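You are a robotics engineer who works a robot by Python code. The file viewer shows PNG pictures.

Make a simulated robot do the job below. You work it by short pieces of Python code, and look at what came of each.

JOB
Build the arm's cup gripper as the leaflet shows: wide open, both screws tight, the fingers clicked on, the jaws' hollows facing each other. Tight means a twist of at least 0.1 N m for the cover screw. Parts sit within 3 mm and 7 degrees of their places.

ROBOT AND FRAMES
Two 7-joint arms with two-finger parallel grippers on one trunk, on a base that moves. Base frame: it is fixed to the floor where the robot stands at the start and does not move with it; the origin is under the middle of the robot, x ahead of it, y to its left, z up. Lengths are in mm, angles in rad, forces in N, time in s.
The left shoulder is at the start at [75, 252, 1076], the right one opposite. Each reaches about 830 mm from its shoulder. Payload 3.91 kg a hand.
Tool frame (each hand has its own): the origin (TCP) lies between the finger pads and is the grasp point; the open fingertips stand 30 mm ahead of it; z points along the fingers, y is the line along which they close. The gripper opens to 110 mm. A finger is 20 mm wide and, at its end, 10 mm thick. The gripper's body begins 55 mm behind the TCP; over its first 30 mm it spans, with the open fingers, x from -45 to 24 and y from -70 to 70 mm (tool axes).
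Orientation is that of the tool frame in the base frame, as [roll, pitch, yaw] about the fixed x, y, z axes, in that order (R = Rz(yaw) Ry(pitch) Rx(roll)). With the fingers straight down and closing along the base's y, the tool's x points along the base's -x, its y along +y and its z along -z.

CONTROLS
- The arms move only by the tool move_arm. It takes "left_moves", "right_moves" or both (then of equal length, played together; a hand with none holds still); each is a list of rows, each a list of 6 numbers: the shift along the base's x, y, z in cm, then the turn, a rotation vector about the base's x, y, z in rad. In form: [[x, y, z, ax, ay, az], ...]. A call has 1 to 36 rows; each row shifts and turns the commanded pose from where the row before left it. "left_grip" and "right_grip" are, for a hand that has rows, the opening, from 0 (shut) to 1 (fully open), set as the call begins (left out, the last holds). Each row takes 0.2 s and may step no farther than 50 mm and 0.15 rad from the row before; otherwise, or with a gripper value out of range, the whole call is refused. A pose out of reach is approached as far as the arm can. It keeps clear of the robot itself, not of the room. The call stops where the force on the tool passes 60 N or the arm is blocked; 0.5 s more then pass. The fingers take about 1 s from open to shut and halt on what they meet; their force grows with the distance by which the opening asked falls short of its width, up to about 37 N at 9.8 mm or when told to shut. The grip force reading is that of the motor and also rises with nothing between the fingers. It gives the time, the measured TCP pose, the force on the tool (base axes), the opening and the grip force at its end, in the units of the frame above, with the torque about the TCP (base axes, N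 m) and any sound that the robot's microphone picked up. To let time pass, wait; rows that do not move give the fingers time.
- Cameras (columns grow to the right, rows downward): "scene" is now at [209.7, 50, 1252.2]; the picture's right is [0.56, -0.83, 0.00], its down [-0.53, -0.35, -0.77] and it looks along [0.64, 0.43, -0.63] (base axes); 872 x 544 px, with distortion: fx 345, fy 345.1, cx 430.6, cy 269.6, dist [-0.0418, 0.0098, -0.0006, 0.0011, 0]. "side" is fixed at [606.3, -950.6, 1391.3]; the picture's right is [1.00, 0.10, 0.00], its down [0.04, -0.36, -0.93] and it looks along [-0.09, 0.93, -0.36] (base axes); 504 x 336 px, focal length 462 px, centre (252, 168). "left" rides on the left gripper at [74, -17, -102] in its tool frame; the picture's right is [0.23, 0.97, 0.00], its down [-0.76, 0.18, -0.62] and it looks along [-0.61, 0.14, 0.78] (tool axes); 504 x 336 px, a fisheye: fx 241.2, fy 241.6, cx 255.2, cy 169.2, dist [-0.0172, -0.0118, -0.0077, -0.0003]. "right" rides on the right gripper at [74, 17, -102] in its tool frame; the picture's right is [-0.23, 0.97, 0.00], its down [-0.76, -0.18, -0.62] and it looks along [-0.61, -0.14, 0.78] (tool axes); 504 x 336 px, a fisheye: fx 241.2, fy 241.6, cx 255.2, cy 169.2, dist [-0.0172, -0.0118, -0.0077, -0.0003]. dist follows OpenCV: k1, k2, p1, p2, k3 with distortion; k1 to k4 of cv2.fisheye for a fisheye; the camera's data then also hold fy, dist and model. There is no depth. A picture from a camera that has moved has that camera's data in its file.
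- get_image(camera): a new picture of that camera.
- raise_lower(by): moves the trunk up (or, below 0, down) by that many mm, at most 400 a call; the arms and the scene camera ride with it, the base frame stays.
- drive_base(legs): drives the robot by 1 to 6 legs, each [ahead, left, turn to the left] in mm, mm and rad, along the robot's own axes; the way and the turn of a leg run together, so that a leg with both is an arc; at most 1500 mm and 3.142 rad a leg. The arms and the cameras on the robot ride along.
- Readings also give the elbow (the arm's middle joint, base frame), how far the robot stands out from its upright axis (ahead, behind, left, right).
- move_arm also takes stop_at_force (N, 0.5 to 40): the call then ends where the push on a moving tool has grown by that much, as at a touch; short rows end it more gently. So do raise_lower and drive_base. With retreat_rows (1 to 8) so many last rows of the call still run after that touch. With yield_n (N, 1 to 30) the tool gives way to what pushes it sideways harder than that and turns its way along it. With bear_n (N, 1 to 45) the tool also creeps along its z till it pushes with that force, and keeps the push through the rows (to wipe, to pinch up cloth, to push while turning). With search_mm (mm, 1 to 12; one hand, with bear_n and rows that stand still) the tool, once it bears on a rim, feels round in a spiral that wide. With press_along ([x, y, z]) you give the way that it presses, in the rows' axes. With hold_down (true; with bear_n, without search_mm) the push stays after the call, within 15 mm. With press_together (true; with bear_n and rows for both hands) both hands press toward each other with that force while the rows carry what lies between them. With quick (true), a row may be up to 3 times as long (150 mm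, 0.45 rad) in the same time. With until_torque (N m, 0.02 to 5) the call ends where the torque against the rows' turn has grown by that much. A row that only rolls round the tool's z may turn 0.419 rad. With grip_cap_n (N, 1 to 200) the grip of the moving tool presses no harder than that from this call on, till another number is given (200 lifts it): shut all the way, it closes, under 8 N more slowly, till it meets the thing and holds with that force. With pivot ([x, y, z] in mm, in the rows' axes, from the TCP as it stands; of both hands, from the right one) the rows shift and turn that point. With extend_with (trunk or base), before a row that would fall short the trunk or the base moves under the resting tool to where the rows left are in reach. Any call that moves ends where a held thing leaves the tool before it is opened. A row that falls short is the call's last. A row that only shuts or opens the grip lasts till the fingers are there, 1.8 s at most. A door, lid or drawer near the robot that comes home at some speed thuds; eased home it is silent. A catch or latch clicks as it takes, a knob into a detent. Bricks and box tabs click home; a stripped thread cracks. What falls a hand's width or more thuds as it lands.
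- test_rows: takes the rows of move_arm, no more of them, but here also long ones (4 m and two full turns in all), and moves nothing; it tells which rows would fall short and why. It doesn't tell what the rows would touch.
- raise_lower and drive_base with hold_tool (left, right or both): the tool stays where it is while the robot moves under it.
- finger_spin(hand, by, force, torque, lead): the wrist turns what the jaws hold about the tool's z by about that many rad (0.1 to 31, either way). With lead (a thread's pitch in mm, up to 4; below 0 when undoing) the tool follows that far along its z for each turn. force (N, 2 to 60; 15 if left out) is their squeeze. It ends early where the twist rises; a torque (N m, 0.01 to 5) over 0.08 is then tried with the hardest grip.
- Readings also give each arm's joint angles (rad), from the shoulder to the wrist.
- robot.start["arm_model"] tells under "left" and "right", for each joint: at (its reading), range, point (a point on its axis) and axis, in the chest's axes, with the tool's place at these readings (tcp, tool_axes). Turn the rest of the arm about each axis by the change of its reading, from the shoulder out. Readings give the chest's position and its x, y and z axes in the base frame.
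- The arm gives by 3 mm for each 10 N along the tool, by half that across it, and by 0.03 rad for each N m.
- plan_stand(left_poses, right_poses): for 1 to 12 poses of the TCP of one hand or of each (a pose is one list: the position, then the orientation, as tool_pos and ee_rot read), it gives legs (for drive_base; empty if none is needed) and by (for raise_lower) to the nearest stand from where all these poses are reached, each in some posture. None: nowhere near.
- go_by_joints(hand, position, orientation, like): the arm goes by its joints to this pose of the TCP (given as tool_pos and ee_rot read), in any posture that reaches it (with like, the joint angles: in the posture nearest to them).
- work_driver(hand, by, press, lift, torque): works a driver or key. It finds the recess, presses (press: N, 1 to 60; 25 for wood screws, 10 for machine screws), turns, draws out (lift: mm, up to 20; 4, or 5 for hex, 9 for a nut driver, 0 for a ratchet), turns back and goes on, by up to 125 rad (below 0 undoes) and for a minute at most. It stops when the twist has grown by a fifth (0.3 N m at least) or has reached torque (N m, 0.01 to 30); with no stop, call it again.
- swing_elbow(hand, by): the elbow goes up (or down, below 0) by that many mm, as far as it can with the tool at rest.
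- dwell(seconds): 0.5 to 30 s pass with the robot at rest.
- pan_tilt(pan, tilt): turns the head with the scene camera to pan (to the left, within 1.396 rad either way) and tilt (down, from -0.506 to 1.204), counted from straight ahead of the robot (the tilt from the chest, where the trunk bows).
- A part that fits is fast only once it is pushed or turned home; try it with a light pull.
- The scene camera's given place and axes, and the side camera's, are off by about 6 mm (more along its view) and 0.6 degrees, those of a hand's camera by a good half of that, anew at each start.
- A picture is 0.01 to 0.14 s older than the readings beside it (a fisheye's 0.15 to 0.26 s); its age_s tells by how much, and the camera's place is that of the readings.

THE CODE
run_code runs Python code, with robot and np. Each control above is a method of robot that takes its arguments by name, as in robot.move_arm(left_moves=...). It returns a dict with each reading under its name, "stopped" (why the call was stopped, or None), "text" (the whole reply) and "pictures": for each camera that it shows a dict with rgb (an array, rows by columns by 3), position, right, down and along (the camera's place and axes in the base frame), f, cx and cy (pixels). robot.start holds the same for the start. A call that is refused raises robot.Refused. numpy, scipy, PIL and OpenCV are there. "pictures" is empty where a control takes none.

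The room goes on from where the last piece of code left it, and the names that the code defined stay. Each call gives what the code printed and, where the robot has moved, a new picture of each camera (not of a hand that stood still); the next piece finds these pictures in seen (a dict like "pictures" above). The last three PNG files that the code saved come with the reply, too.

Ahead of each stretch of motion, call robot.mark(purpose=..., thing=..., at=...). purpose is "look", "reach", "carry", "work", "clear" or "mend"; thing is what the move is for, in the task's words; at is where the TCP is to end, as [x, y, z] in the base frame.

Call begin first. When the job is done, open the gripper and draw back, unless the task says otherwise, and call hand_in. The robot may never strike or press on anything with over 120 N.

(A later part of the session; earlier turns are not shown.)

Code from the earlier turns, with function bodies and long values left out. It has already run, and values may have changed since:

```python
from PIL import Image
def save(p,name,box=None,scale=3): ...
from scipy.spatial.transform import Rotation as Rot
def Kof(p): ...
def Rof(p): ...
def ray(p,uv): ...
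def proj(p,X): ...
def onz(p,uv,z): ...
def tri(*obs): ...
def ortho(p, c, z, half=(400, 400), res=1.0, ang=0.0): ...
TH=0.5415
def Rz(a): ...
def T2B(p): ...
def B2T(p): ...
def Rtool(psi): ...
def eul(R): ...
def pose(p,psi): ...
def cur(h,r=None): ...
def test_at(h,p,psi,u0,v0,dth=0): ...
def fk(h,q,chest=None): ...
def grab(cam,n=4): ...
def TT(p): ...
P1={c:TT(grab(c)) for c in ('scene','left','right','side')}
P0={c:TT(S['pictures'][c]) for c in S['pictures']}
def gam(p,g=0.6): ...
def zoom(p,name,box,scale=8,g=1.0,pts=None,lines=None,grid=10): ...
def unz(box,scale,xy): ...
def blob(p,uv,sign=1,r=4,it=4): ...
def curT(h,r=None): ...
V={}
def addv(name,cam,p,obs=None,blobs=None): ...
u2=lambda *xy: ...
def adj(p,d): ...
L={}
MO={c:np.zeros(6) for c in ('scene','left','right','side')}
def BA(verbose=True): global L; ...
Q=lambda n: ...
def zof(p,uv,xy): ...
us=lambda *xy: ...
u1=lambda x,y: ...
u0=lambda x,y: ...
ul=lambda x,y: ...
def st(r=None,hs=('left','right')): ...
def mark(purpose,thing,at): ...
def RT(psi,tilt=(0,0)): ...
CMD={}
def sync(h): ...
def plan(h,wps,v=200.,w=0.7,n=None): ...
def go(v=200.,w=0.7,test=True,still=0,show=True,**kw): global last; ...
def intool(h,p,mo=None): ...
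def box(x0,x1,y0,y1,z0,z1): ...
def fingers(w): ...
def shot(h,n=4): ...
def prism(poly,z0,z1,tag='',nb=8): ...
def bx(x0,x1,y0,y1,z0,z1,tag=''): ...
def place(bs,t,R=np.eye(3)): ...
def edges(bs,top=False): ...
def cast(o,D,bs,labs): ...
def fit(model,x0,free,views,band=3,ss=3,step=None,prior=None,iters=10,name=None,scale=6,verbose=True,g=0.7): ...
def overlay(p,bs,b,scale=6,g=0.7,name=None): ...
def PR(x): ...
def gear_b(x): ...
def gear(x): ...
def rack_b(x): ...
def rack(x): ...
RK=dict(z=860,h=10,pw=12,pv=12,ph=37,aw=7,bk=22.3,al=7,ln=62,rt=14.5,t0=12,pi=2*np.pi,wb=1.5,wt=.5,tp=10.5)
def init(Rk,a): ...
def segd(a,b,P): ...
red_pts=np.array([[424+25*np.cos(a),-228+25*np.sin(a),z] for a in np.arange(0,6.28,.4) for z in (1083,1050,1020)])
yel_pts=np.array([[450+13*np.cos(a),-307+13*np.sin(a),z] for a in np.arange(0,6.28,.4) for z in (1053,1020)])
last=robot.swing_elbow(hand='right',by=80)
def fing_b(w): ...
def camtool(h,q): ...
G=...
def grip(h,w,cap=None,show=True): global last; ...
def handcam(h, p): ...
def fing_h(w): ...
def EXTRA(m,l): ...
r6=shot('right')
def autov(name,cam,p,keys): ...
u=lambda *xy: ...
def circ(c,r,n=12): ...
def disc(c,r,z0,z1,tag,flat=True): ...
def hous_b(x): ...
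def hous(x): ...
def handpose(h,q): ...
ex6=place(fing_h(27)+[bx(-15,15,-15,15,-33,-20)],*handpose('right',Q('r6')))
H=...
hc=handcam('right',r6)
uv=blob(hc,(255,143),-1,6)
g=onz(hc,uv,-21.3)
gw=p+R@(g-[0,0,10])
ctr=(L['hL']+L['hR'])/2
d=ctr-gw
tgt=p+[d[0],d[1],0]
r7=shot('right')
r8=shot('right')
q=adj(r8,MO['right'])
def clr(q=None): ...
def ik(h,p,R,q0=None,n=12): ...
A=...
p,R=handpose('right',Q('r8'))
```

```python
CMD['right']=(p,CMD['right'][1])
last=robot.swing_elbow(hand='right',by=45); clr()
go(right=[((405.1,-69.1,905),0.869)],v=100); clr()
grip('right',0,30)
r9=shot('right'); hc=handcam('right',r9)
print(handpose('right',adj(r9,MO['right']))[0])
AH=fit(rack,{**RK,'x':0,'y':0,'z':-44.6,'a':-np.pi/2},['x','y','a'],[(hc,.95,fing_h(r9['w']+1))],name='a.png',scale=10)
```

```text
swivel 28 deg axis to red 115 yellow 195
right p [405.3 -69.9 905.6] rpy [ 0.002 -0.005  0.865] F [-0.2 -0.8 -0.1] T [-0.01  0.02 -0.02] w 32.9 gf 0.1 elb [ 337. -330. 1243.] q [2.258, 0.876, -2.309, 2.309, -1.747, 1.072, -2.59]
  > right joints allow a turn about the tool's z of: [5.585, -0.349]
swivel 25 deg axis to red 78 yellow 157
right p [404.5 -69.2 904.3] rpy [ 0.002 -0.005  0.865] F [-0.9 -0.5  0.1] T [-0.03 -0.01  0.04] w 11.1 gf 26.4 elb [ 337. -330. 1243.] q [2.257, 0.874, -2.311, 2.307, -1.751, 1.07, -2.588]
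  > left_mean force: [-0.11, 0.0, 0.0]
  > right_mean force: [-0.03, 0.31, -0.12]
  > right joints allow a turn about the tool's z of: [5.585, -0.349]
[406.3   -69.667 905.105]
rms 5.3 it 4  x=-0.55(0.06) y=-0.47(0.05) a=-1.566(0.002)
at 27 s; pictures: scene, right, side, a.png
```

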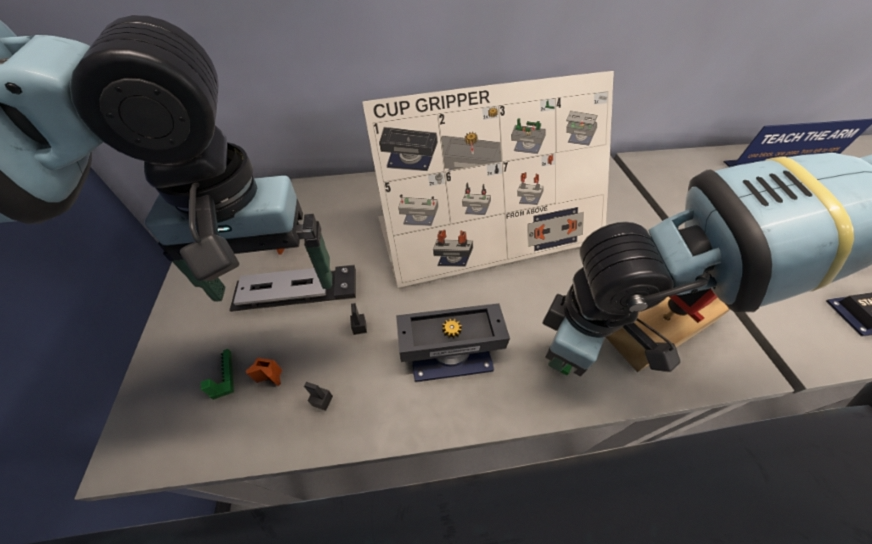

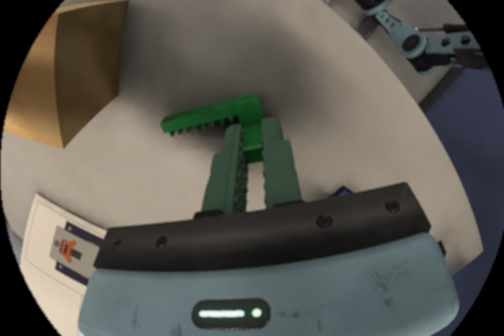

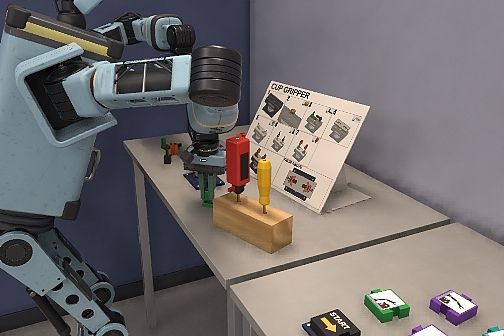

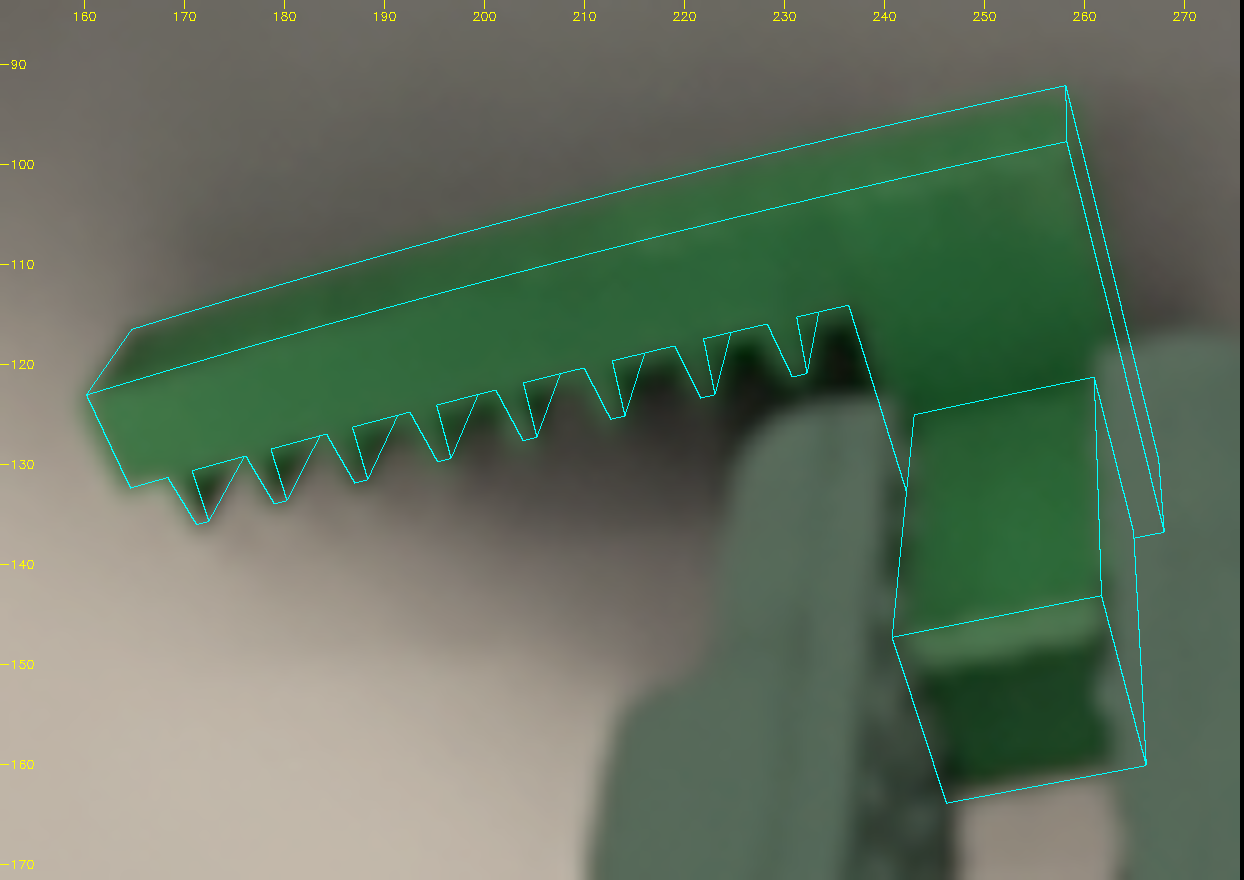

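```python
ql=ik('left',(423.5,434.5,945),-1.308); e=B2T(fk('left',ql)[2][3]); print(ql,e)
assert e[1]<710
mark('carry','first rack',(449.5,133,967))
go(right=[((408,-62,985),0.7),((440,80,1005),0.1),((449.8,133.3,989),0.005)],left=[((428,425,1030),-1.0),((423.5,434.5,945),-1.308)],lw=33,v=170)
r10=shot('right'); l10=shot('left')
autov('r10','right',r10,['hL','hR','bL','bR','s1','tb','chR'])
BA(False)
zoom(Q('r10'),'a.png',(110,40,330,200),6,0.6,pts=[L[k] for k in L]);
print(handpose('right',Q('r10'))[0])
```

```text
[ 1.983  1.1   -1.825  2.252  1.456 -1.395 -0.166] [ 270.956  696.748 1192.161]
left p [422.4 434.3 946.3] rpy [-0.002 -0.003 -1.308] F [0.7 0.  0.4] T [-0.02 -0.03 -0.01] w 33.3 gf 0.2 elb [ 269.  700. 1189.] q [1.948, 1.105, -1.789, 2.251, 1.45, -1.405, -0.169]
right p [449.9 133.4 990.7] rpy [0.001 0.003 0.006] F [-0.1  0.1 -0.4] T [-0.04  0.01 -0.01] w 11.0 gf 27.0 elb [ 423. -153. 1293.] q [2.283, 0.278, -1.983, 1.941, -1.342, 1.169, -1.587]
  > left joints allow a turn about the tool's z of: [2.793, -3.142]
  > right joints allow a turn about the tool's z of: [4.538, -1.396]
blob moved r10 hL [282.567 111.383] [280.226 109.358]
blob moved r10 bL [250.154  53.183] [247.952  52.022]
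blob moved r10 tb [381.5   173.617] [380.094 172.033]
blob moved r10 chR [394.225 179.562] [392.883 178.039]
[449.699 133.35  990.49 ]
at 29 s; pictures: scene, right, left, side, a.png
```

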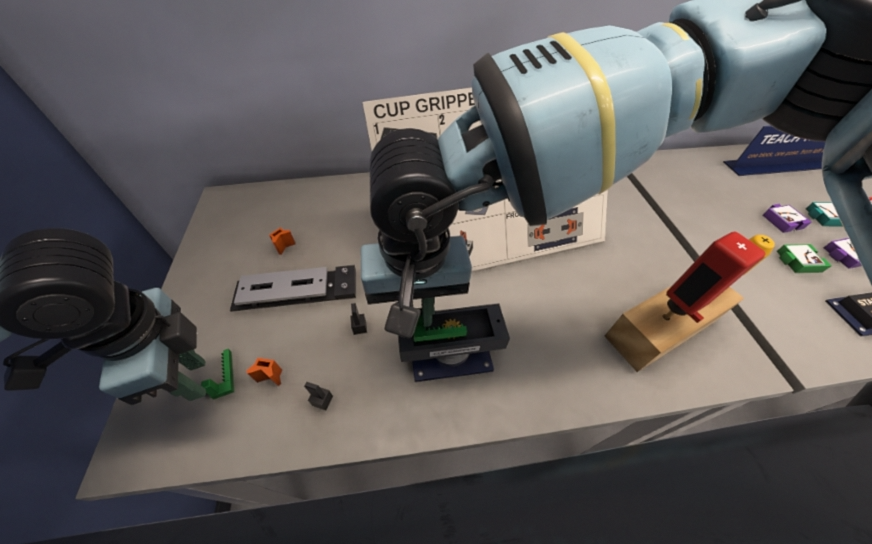

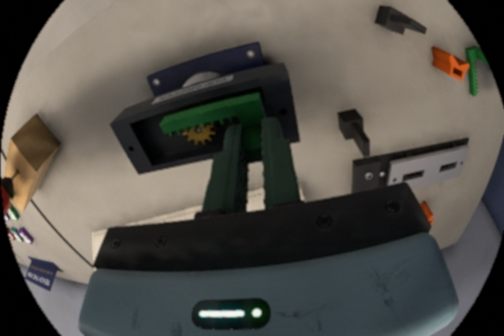

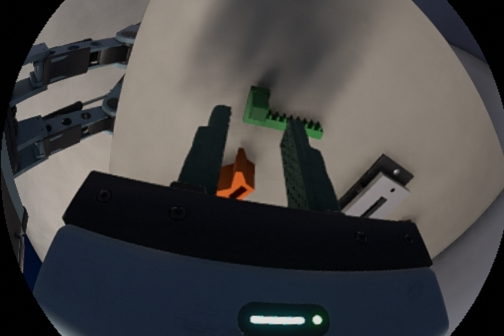

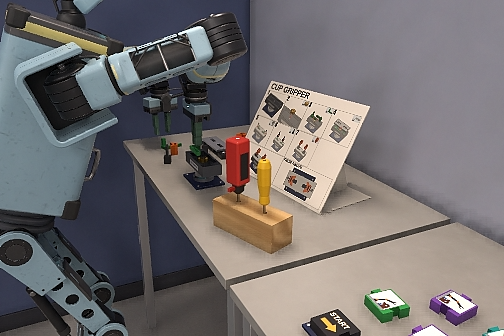

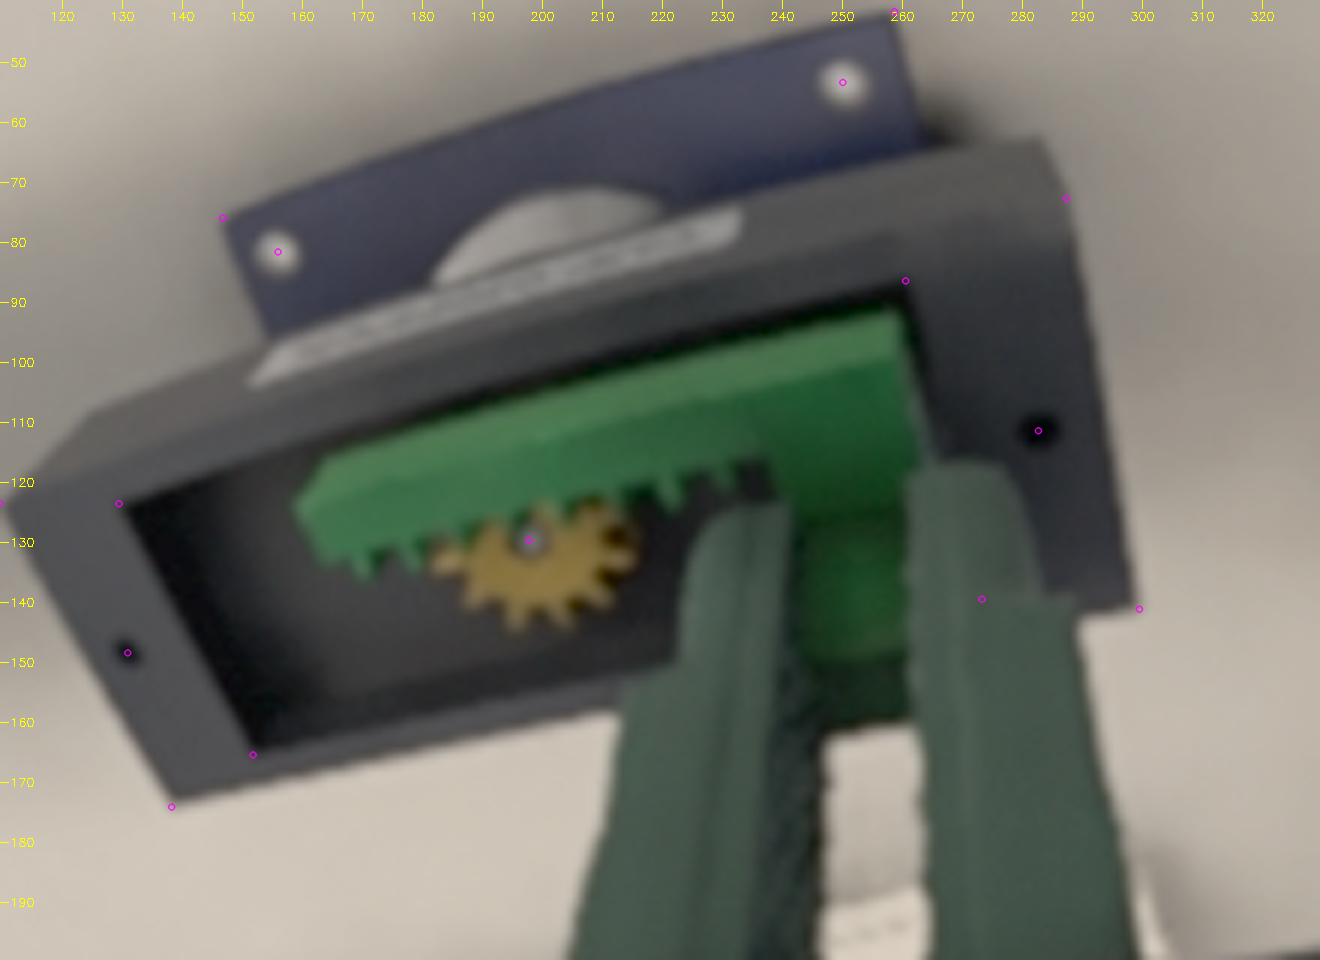

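```python
def Hupd():
    c=(L['hL']+L['hR'])/2; d=L['hL']-L['hR']; H.update(x=c[0],y=c[1],z=c[2],a=np.arctan2(d[1],d[0])-np.pi/2); print('H',c,H['a'])
Hupd()
def toH(P): return (np.array(P)-[H['x'],H['y'],H['z']])@Rz(H['a'])
def frH(P): return Rz(H['a'])@np.array(P,float)+[H['x'],H['y'],H['z']]
def inworld(X,p,R):
    t=p+R@[X['x'],X['y'],X['z']]; M=R@PR(X); a=np.arctan2(M[1,0],M[0,0]); rv=Rot.from_matrix(M@Rz(-a)).as_rotvec()
    return {**X,'x':t[0],'y':t[1],'z':t[2],'a':a,'rx':rv[0],'ry':rv[1]}
xyz=lambda X:np.array([X['x'],X['y'],X['z']])
hc=handcam('right',r10); p,R=handpose('right',Q('r10'))
AH1=fit(rack,AH,['x','y','a'],[(hc,.95,fing_h(r10['w']+1))],name='a.png',scale=10,band=2)
AH2=fit(rack,AH1,['x','y','z','a'],[(hc,.95,fing_h(r10['w']+1)),(handcam('right',r9),.95,fing_h(r10['w']+1))],band=2)
AW=inworld(AH1,p,R); print(toH(xyz(AW)),AW['a']-H['a']+np.pi/2,AW['rx'],AW['ry'])
ex=place(fing_h(12),p,R)+rack(AW)
H10=fit(hous,H,['x','y','a'],[(Q('r10'),.95,ex)],ss=2,iters=5,name='b.png')
G10=fit(gear,{**G,'x':H['x'],'y':H['y'],'z':H['z']-.7,'a':0.04},['a'],[(Q('r10'),.95,ex)],step={'a':.03})
```

```text
H [450.034  87.013 933.353] 0.009394021253334772
rms 6.5 it 5  x=-0.92(0.06) y=-0.31(0.09) a=-1.564(0.002)
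rms 5.7 it 4  x=-1.09(0.09) y=-0.22(0.07) z=-44.24(0.13) a=-1.564(0.001)
[-1.015 46.043 12.54 ] 0.0024001861073208453 0.00019847207253414253 0.00446331413352516
rms 10.7 it 4  x=449.84(0.05) y=87.13(0.04) a=0.008(0.001)
rms 4.8 it 4  a=0.036(0.006)
at 29 s; pictures: a.png, b.png
```

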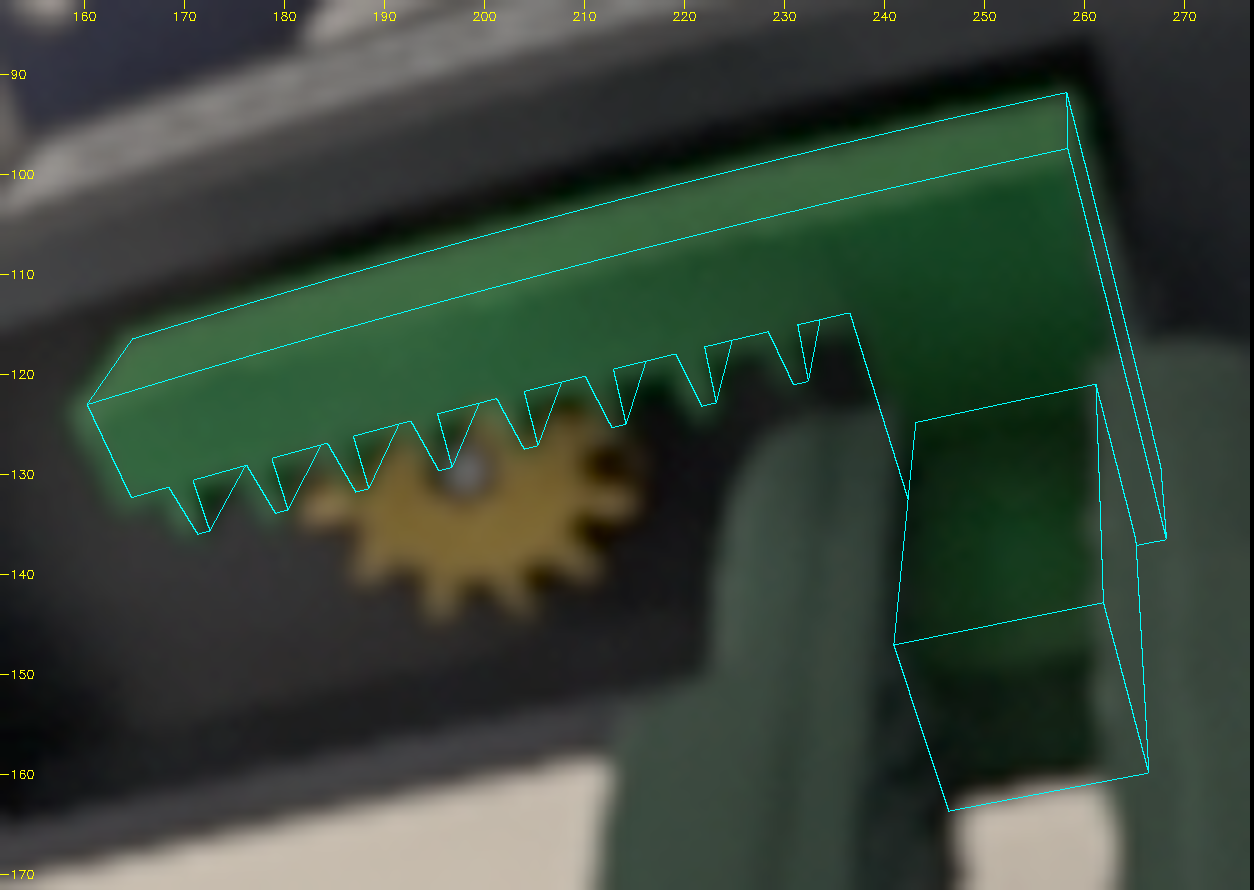

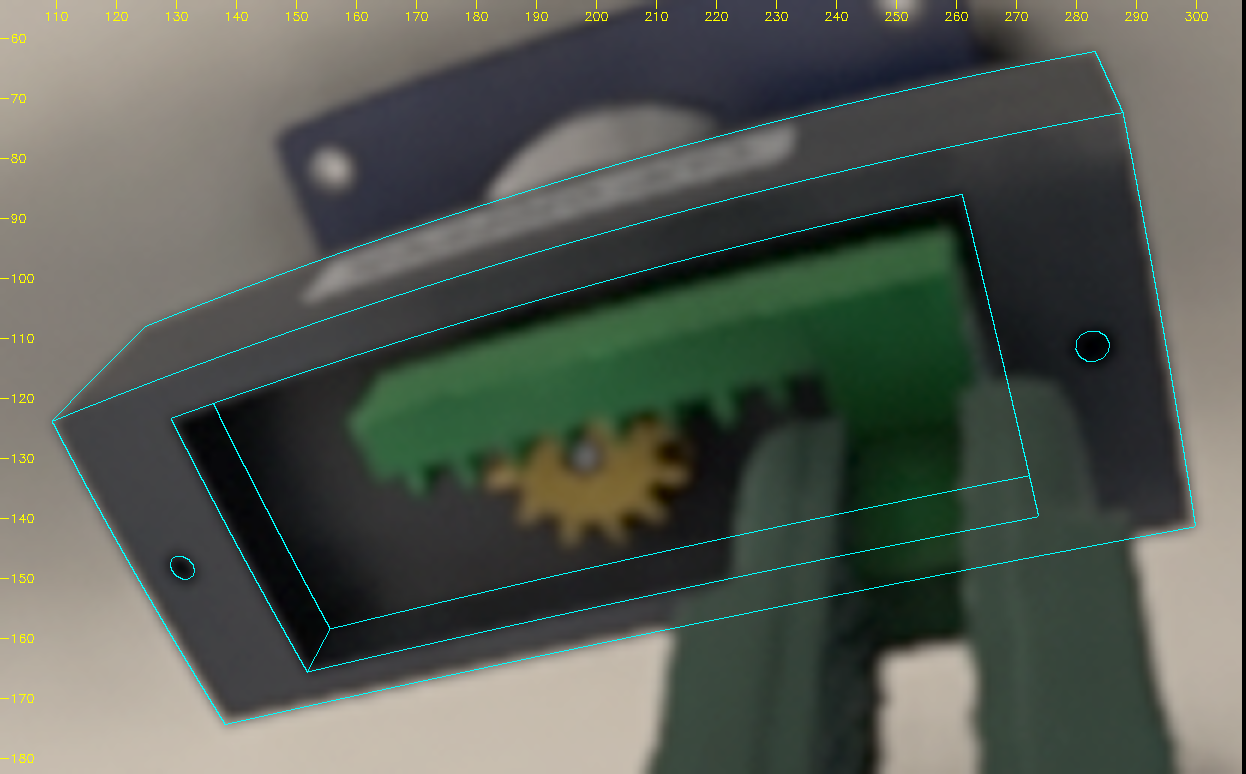

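```python
_fit0=fit
def lin(p):
    q=dict(p); q['rgb']=np.clip(255*(p['rgb']/255.)**2.2*1.5,0,400); return q
_overlay0=overlay
def overlay(p,*a,**k): return _overlay0({**p,'rgb':p.get('rgb0',p['rgb'])},*a,**k)
def fit(model,x0,free,views,**k): return _fit0(model,x0,free,[({**lin(p),'rgb0':p['rgb']},b,e) for p,b,e in views],**k)
AH1=fit(rack,AH,['x','y','a'],[(hc,.95,fing_h(r10['w']+1))],band=2)
AH2=fit(rack,AH,['x','y','a'],[(handcam('right',r9),.95,fing_h(r10['w']+1))],band=2)
H10=fit(hous,H,['x','y','a','w','l','W','L'],[(Q('r10'),.95,ex)],ss=2,iters=5)
AW=inworld(AH1,p,R); d=frH((0.35,46.4,0))-xyz(AW); d[2]=0; print(toH(xyz(AW)),d)
assert np.abs(d).max()<2
CMD['right']=(p,CMD['right'][1]); t=p+d
go(right=[((t[0],t[1],p[2]-7),RT(0.003,(0,-0.003))),((t[0],t[1],965),None)],v=15,stop_at_force=4)
r11=shot('right'); zoom(r11,'a.png',(110,50,330,210),6,0.6);
```

```text
rms 2.3 it 4  x=-0.59(0.03) y=-0.93(0.09) a=-1.568(0.002)
rms 3.8 it 4  x=-0.46(0.10) y=-0.50(0.06) a=-1.570(0.002)
rms 6.5 it 4  x=449.51(0.07) y=87.08(0.03) a=0.013(0.001) w=22.64(0.41) l=56.05(0.72) W=29.32(0.06) L=76.18(0.03)
[-0.691 45.415 12.538] [1.032 0.995 0.   ]
STOPPED: stopped in row 10 (right hand): the force on the tool changed by as much as was asked; the commanded pose now lies on the row's line, as far along as the tool got
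right p [450.  133.8 966.3] rpy [ 0.002 -0.005 -0.002] F [-0.3  0.4 -0.9] T [-0.02 -0.03  0.01] w 11.0 gf 26.8 elb [ 426. -148. 1281.] q [2.243, 0.262, -2.012, 1.937, -1.403, 1.138, -1.55]
  > right joints allow a turn about the tool's z of: [4.887, -1.396]
  > stopped in row 10 (right hand): the force on the tool changed by as much as was asked; the commanded pose now lies on the row's line, as far along as the tool got
at 32 s; pictures: scene, right, side, a.png
```

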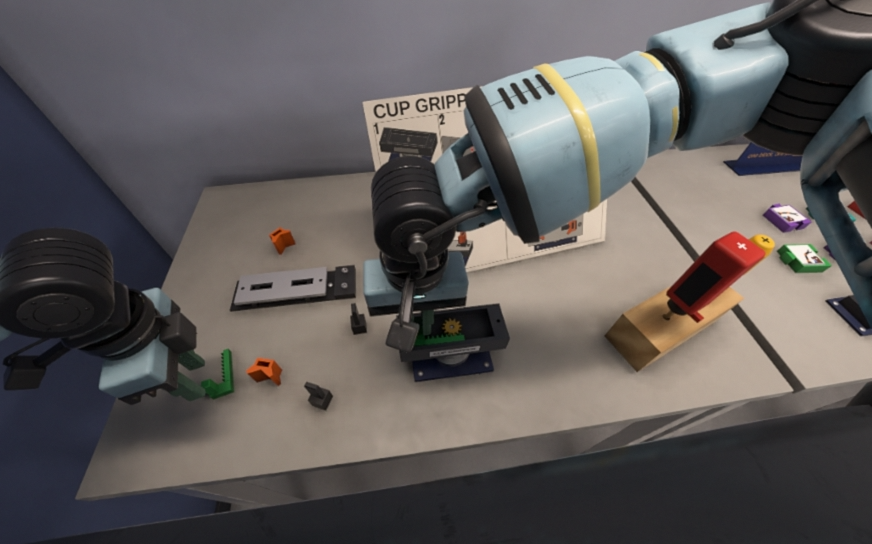

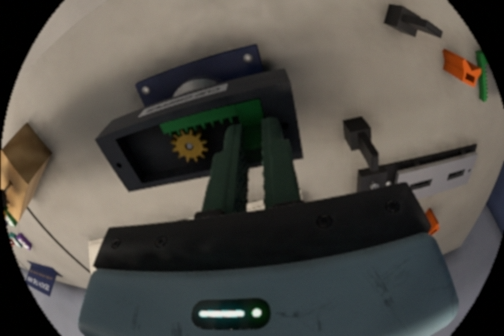

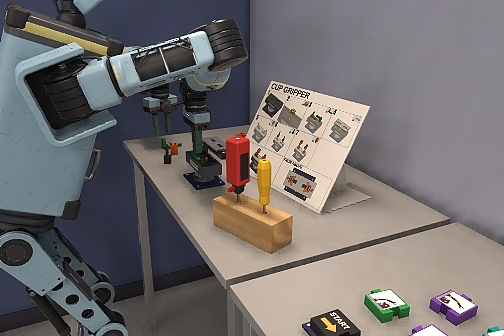

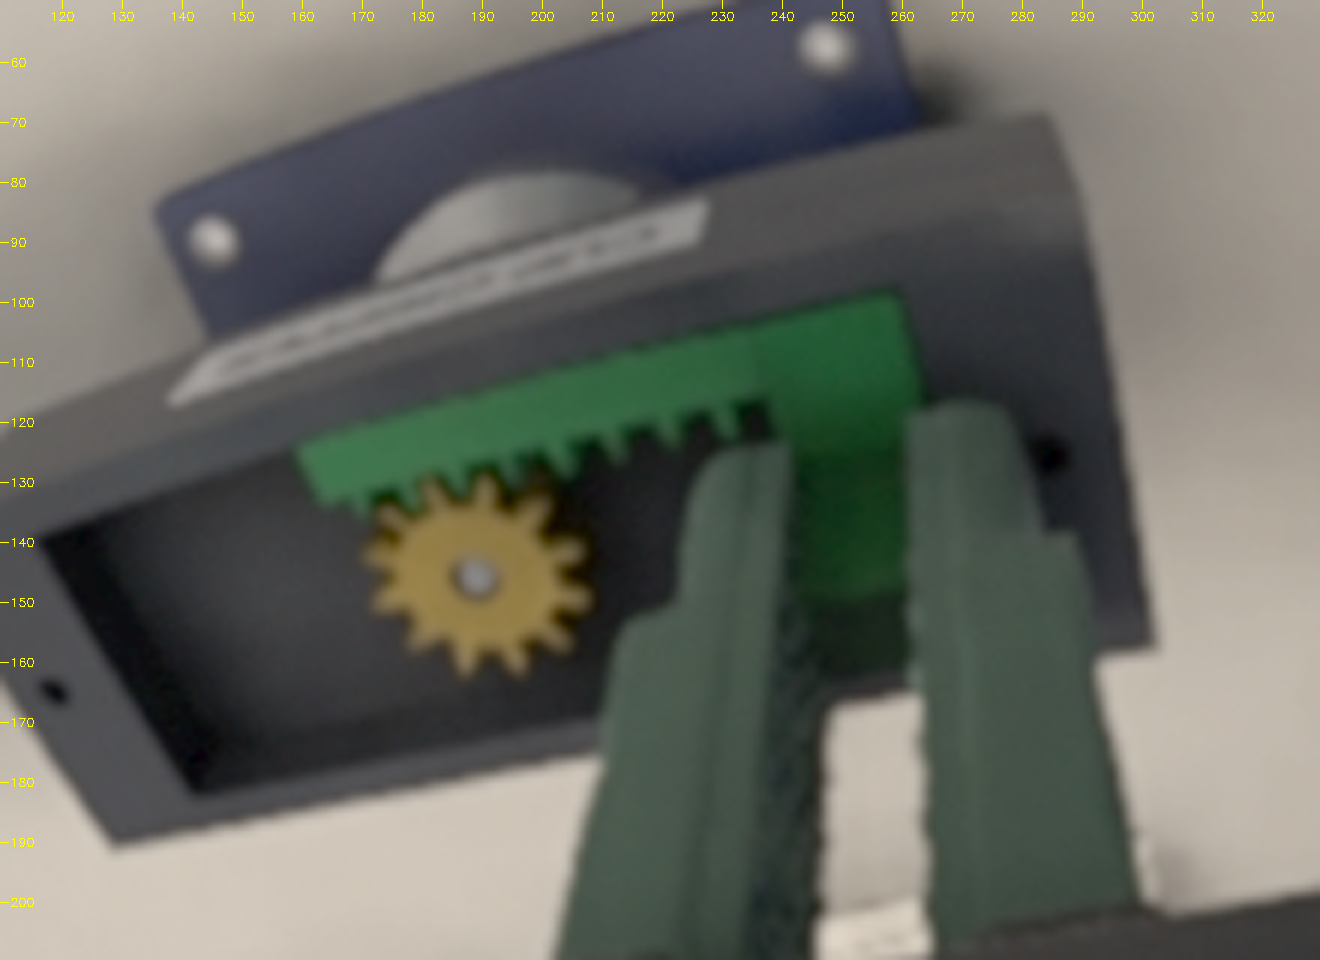

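```python
autov('r11','right',r11,['hR','pin','bL','bR'])
BA(False); Hupd()
p,R=handpose('right',Q('r11')); print(p)
ex=place(fing_h(12),p,R)
A11=fit(rack,inworld(AH1,p,R),['x','y','a'],[(Q('r11'),.95,ex)],band=2); print(toH(xyz(A11)))
def rrect(a,b,r):
    return [(sx*(a-r)+r*np.cos(t),sy*(b-r)+r*np.sin(t)) for k,(sx,sy) in enumerate([(1,1),(-1,1),(-1,-1),(1,-1)]) for t in k*np.pi/2+np.array([0,np.pi/4,np.pi/2])]
def drv_b(x): return [prism(rrect(x['da'],x['db'],5),-x['dl'],0,'d')]
def drv(x): return place(drv_b(x),xyz(x),PR(x))
r0=adj(P0['right'],MO['right'])
DR=dict(x=424,y=-228,z=1083,a=0.3,da=22,db=20,dl=120)
DR=fit(drv,DR,['x','y','z','a','da','db','dl'],[(Q('s0'),.8,None),(Q('s2'),.8,None),(Q('r2'),1,None),(r0,1,None)],ss=2,band=5,step=dict(x=.6,y=.6,z=.6,a=.03,da=.5,db=.5,dl=.6),name='a.png',scale=4)
a=zoom(Q('s0'),None,(570,330,680,400),6,.7);b=zoom(Q('s1'),None,(735,245,845,315),6,.7)
c=zoom(P1['side'],None,(200,150,310,220),6,.7);d=zoom(r0,None,(340,70,450,140),6,.7)
Image.fromarray(np.vstack([np.hstack([a,b]),np.hstack([c,d])])).save('b.png')
ql=adj(l10,MO['left']); pl,Rl=handpose('left',ql); print(pl,B2T(fk('left',last['left_joint angles'])[0]))
B=fit(rack,{**RK,'x':423.5,'y':434.5,'z':860.5,'a':0.263},['x','y','a'],[(ql,.6,place(fing_h(34),pl,Rl))],name='c.png',scale=10)
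B=fit(rack,B,['x','y','z','a'],[(ql,.6,place(fing_h(34),pl,Rl)),(Q('s1'),.6,None),(Q('l1'),.6,None)])
```

```text
H [450.002  87.015 933.27 ] 0.0096155192072509
[450.18  134.529 966.532]
rms 1.3 it 4  x=450.87(0.10) y=133.46(0.07) a=-1.577(0.002)
[  1.312  46.433 -11.339]
rms 29.2 it 9  x=424.64(0.08) y=-227.72(0.06) z=1082.78(0.09) a=0.386(0.003) da=20.90(0.05) db=21.17(0.06) dl=155.35(0.34)
[421.751 436.427 944.578] [421.959 434.187 945.837]
rms 7.0 it 6  x=422.00(0.04) y=438.15(0.07) a=0.259(0.002)
rms 4.6 it 4  x=422.38(0.05) y=437.76(0.05) z=859.57(0.09) a=0.262(0.001)
at 32 s; pictures: a.png, b.png, c.png
```

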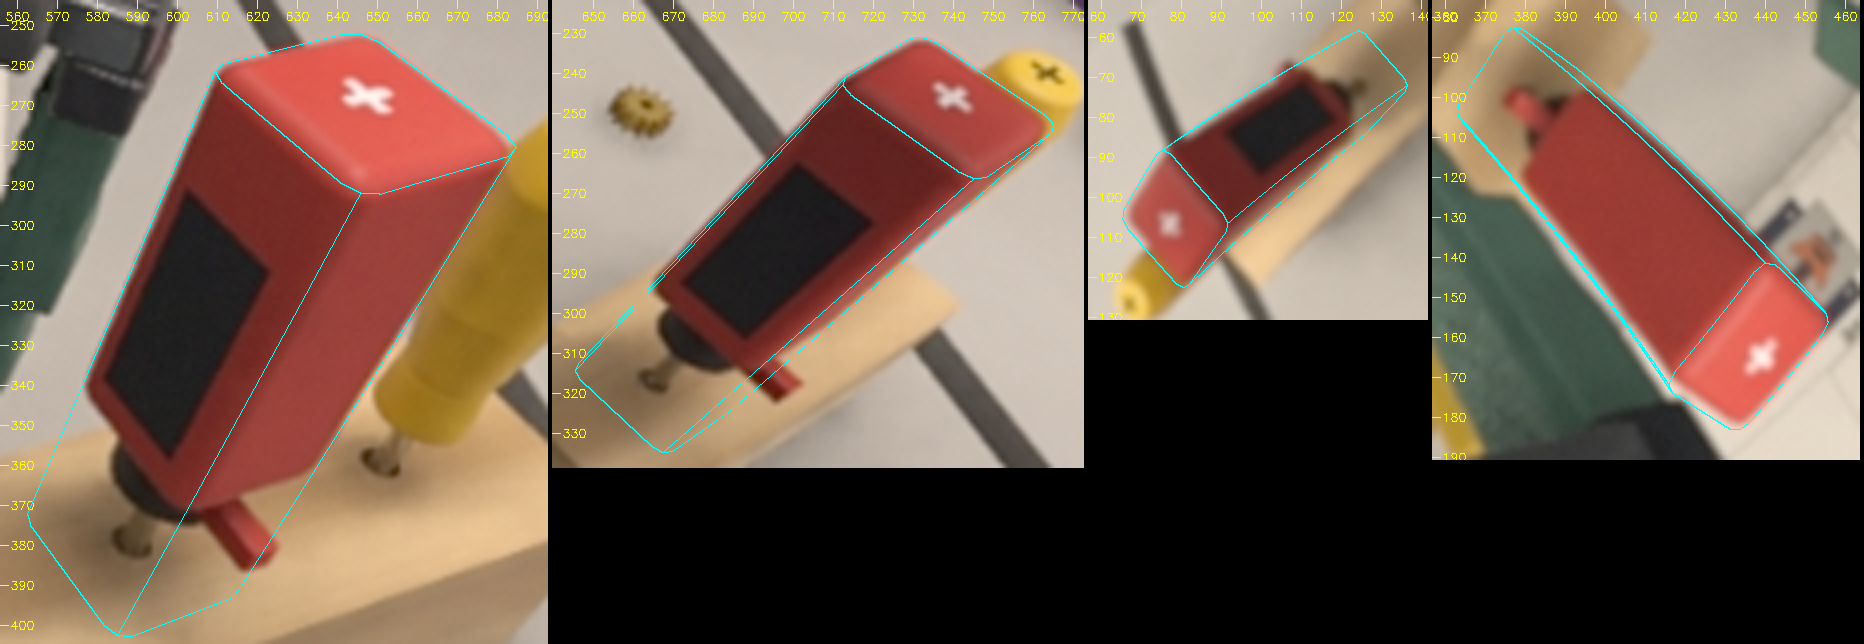

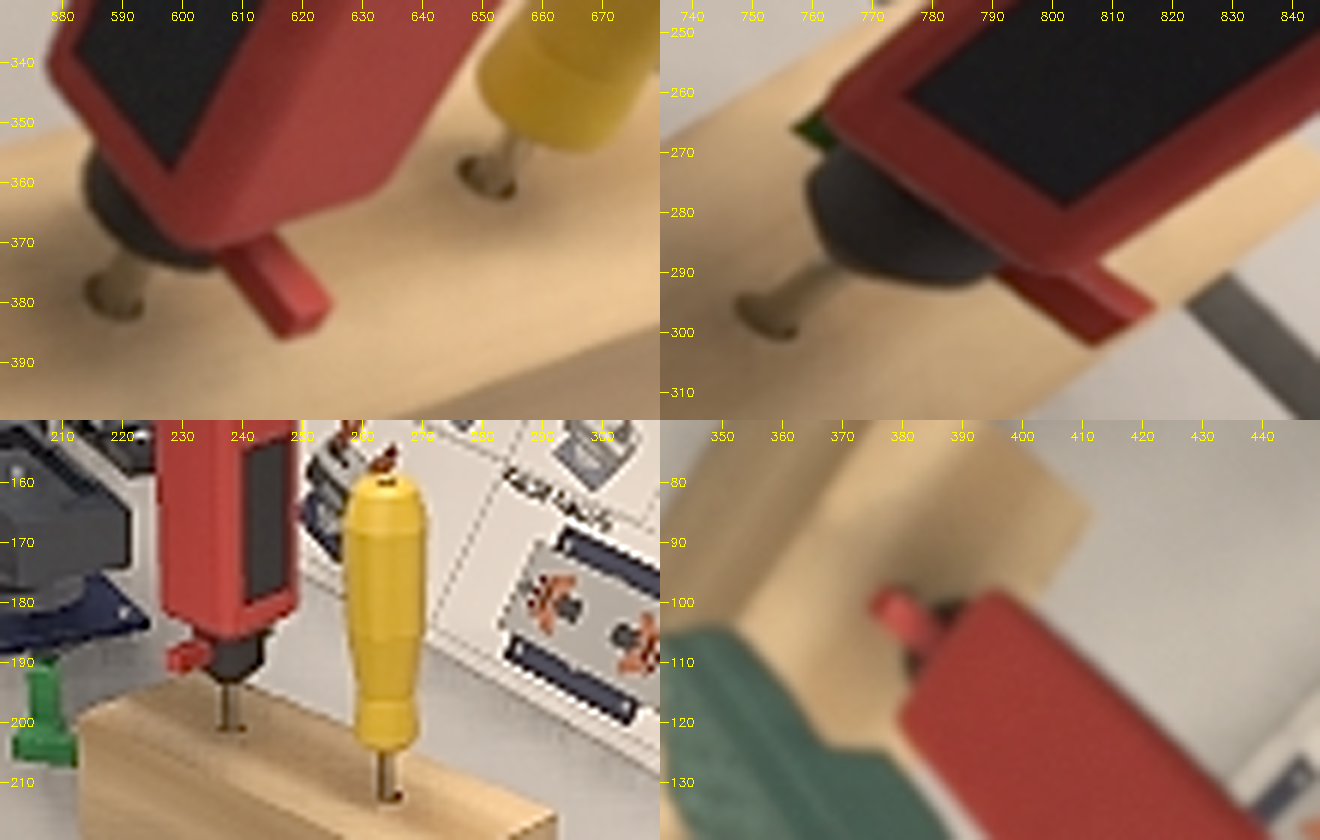

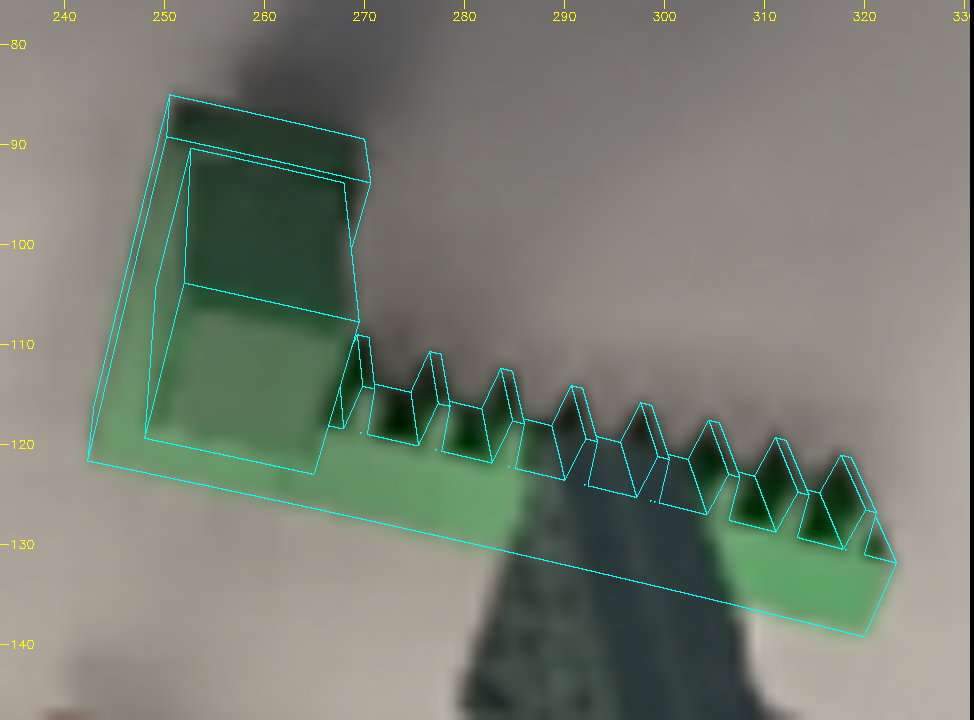

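```python
def addpt(key,P,view_cams):
    for n,q in view_cams: V[n]['obs'][key]=(proj(q,P),0.4)
addv('l10','left',l10)
for n,q,e in (('l10',ql,place(fing_h(34),pl,Rl)),('s1',Q('s1'),None),('l1',Q('l1'),None),('s2',Q('s2'),None)):
    X=fit(rack,{**B,'z':860.5,'y':438 if n=='l10' else 434.5,'x':422 if n=='l10' else 423.3},['x','y','a'],[(q,.6,e)])
    addpt('rB0',xyz(X)+PR(X)@[5,-8,12],[(n,q)]); addpt('rB1',xyz(X)+PR(X)@[45,-17,8],[(n,q)])
BA(False); Hupd(); print(MO['left'],L['rB0'],L['rB1'])
pl,Rl=handpose('left',Q('l10')); B=fit(rack,{**B,'z':860.5,'y':436},['x','y','a'],[(Q('l10'),.6,place(fing_h(34),pl,Rl))]); print(pl)
assert np.linalg.norm((xyz(B)-pl)[:2])<4
CMD['left']=(pl,CMD['left'][1])
mark('clear','first rack',(424.5,-227.7,1140))
grip('right',24,show=False)
go(right=[((450,133,1010),None),((440,-60,1135),0.2),((424.5,-227.7,1145),0.36)],v=220); clr()
mark('reach','second rack',(B['x'],B['y'],905))
go(left=[((B['x'],B['y'],905),B['a']-np.pi/2)],v=100)
grip('left',0,30)
l12=shot('left'); hc=handcam('left',l12); print(handpose('left',adj(l12,MO['left']))[0])
BH=fit(rack,{**RK,'x':0,'y':0,'z':-44.5,'a':np.pi/2},['x','y','a'],[(hc,.6,fing_h(l12['w']+1))],name='a.png',scale=10)
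BH2=fit(rack,BH,['x','y','z','a'],[(hc,.6,fing_h(l12['w']+1))])
```

```text
rms 7.1 it 4  x=421.98(0.05) y=438.27(0.07) a=0.257(0.002)
rms 1.2 it 4  x=423.00(0.04) y=433.72(0.07) a=0.272(0.002)
rms 1.3 it 4  x=423.06(0.07) y=433.95(0.09) a=0.271(0.003)
rms 1.3 it 4  x=422.66(0.08) y=433.96(0.09) a=0.272(0.003)
H [450.194  87.179 933.112] 0.00973463203921221
[-0.337  2.816  3.436 -0.002 -0.004 -0.002] [430.577 429.639 870.173] [471.758 431.417 866.691]
rms 7.0 it 6  x=423.13(0.04) y=436.95(0.07) a=0.260(0.002)
[422.149 435.868 944.764]
right p [ 425.8 -227.6 1144.7] rpy [ 0.001 -0.004  0.356] F [-0.5 -0.9  0.1] T [ 0.    0.   -0.02] w 23.9 gf 0.1 elb [ 192. -412. 1242.] q [2.613, 1.361, -1.852, 2.087, -1.258, 1.833, -2.735]
  > right joints allow a turn about the tool's z of: [5.76, -0.175]
swivel -6 deg axis to red 237 yellow 269
left p [423.3 435.2 903.9] rpy [-0.002 -0.004 -1.306] F [-0.2 -0.6  0.2] T [ 0.01 -0.03  0.  ] w 33.3 gf 0.1 elb [ 272.  695. 1172.] q [1.862, 1.087, -1.822, 2.218, 1.354, -1.34, -0.162]
  > left joints allow a turn about the tool's z of: [2.793, -3.142]
left p [423.2 435.1 903.9] rpy [-0.002 -0.004 -1.306] F [ 0.5  0.3 -0.2] T [0.   0.02 0.02] w 10.9 gf 27.6 elb [ 272.  695. 1172.] q [1.862, 1.087, -1.822, 2.218, 1.353, -1.34, -0.162]
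  > left_mean force: [-0.24, 0.09, -0.11]
  > right_mean force: [-0.09, 0.19, -0.19]
  > left joints allow a turn about the tool's z of: [2.793, -3.142]
[422.096 435.43  905.942]
rms 5.6 it 4  x=0.13(0.07) y=1.10(0.05) a=1.564(0.002)
rms 5.4 it 4  x=-1.58(0.15) y=-0.16(0.11) z=-42.14(0.18) a=1.562(0.002)
at 38 s; pictures: scene, right, left, side, a.png
```

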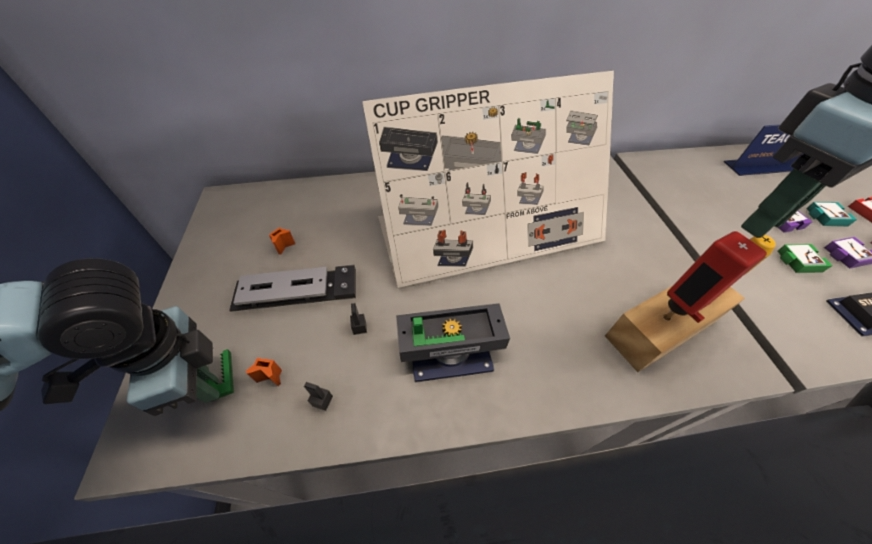

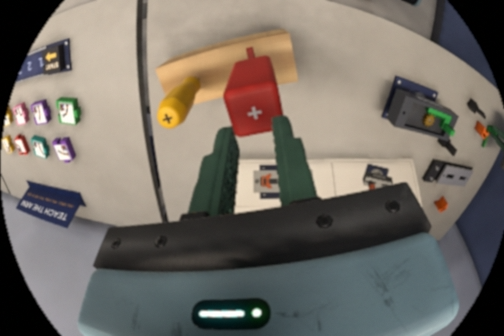

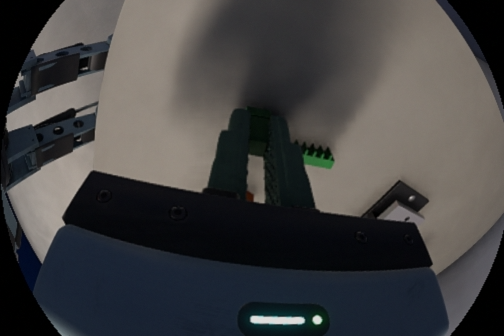

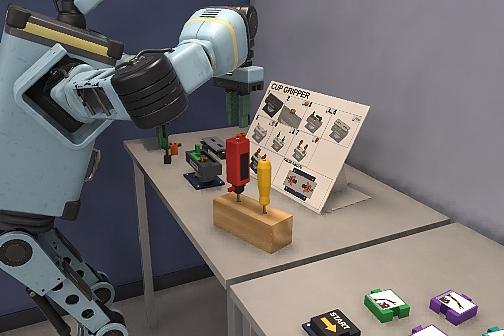

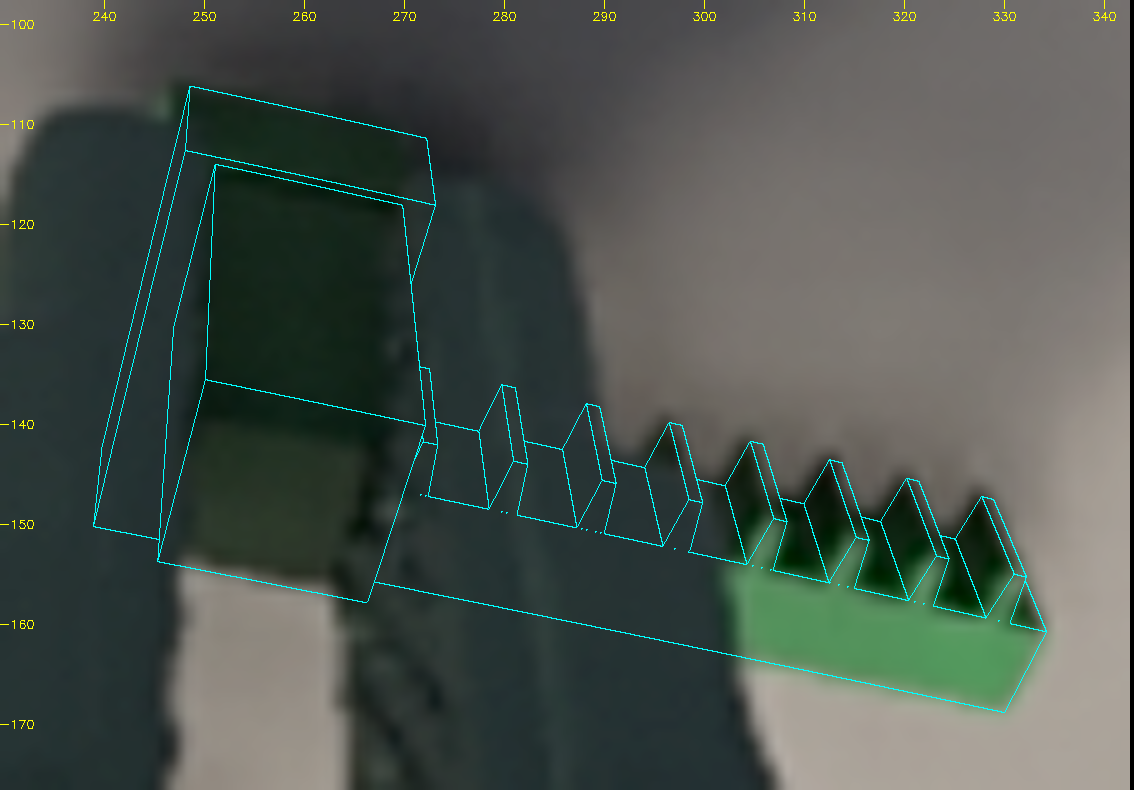

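```python
mark('carry','second rack',(450.5,40.8,967))
go(left=[((425,425,965),-1.15),((442,170,1030),-0.2),((450,55,1015),0.015),((450.3,40.8,988),0.015)],v=200)
l13=shot('left',6)
zoom(adj(l13,MO['left']),'a.png',(170,30,420,210),6,0.5,pts=[L[k] for k in L]);
```

```text
left p [450.2  40.1 990.5] rpy [-0.006 -0.002  0.016] F [ 0.   0.4 -0.4] T [0.01 0.05 0.03] w 10.9 gf 28.1 elb [ 429.  346. 1214.] q [2.016, -0.119, -1.691, 1.497, 1.662, -1.443, 1.606]
  > left joints allow a turn about the tool's z of: [4.538, -1.396]
at 41 s; pictures: scene, left, side, a.png
```

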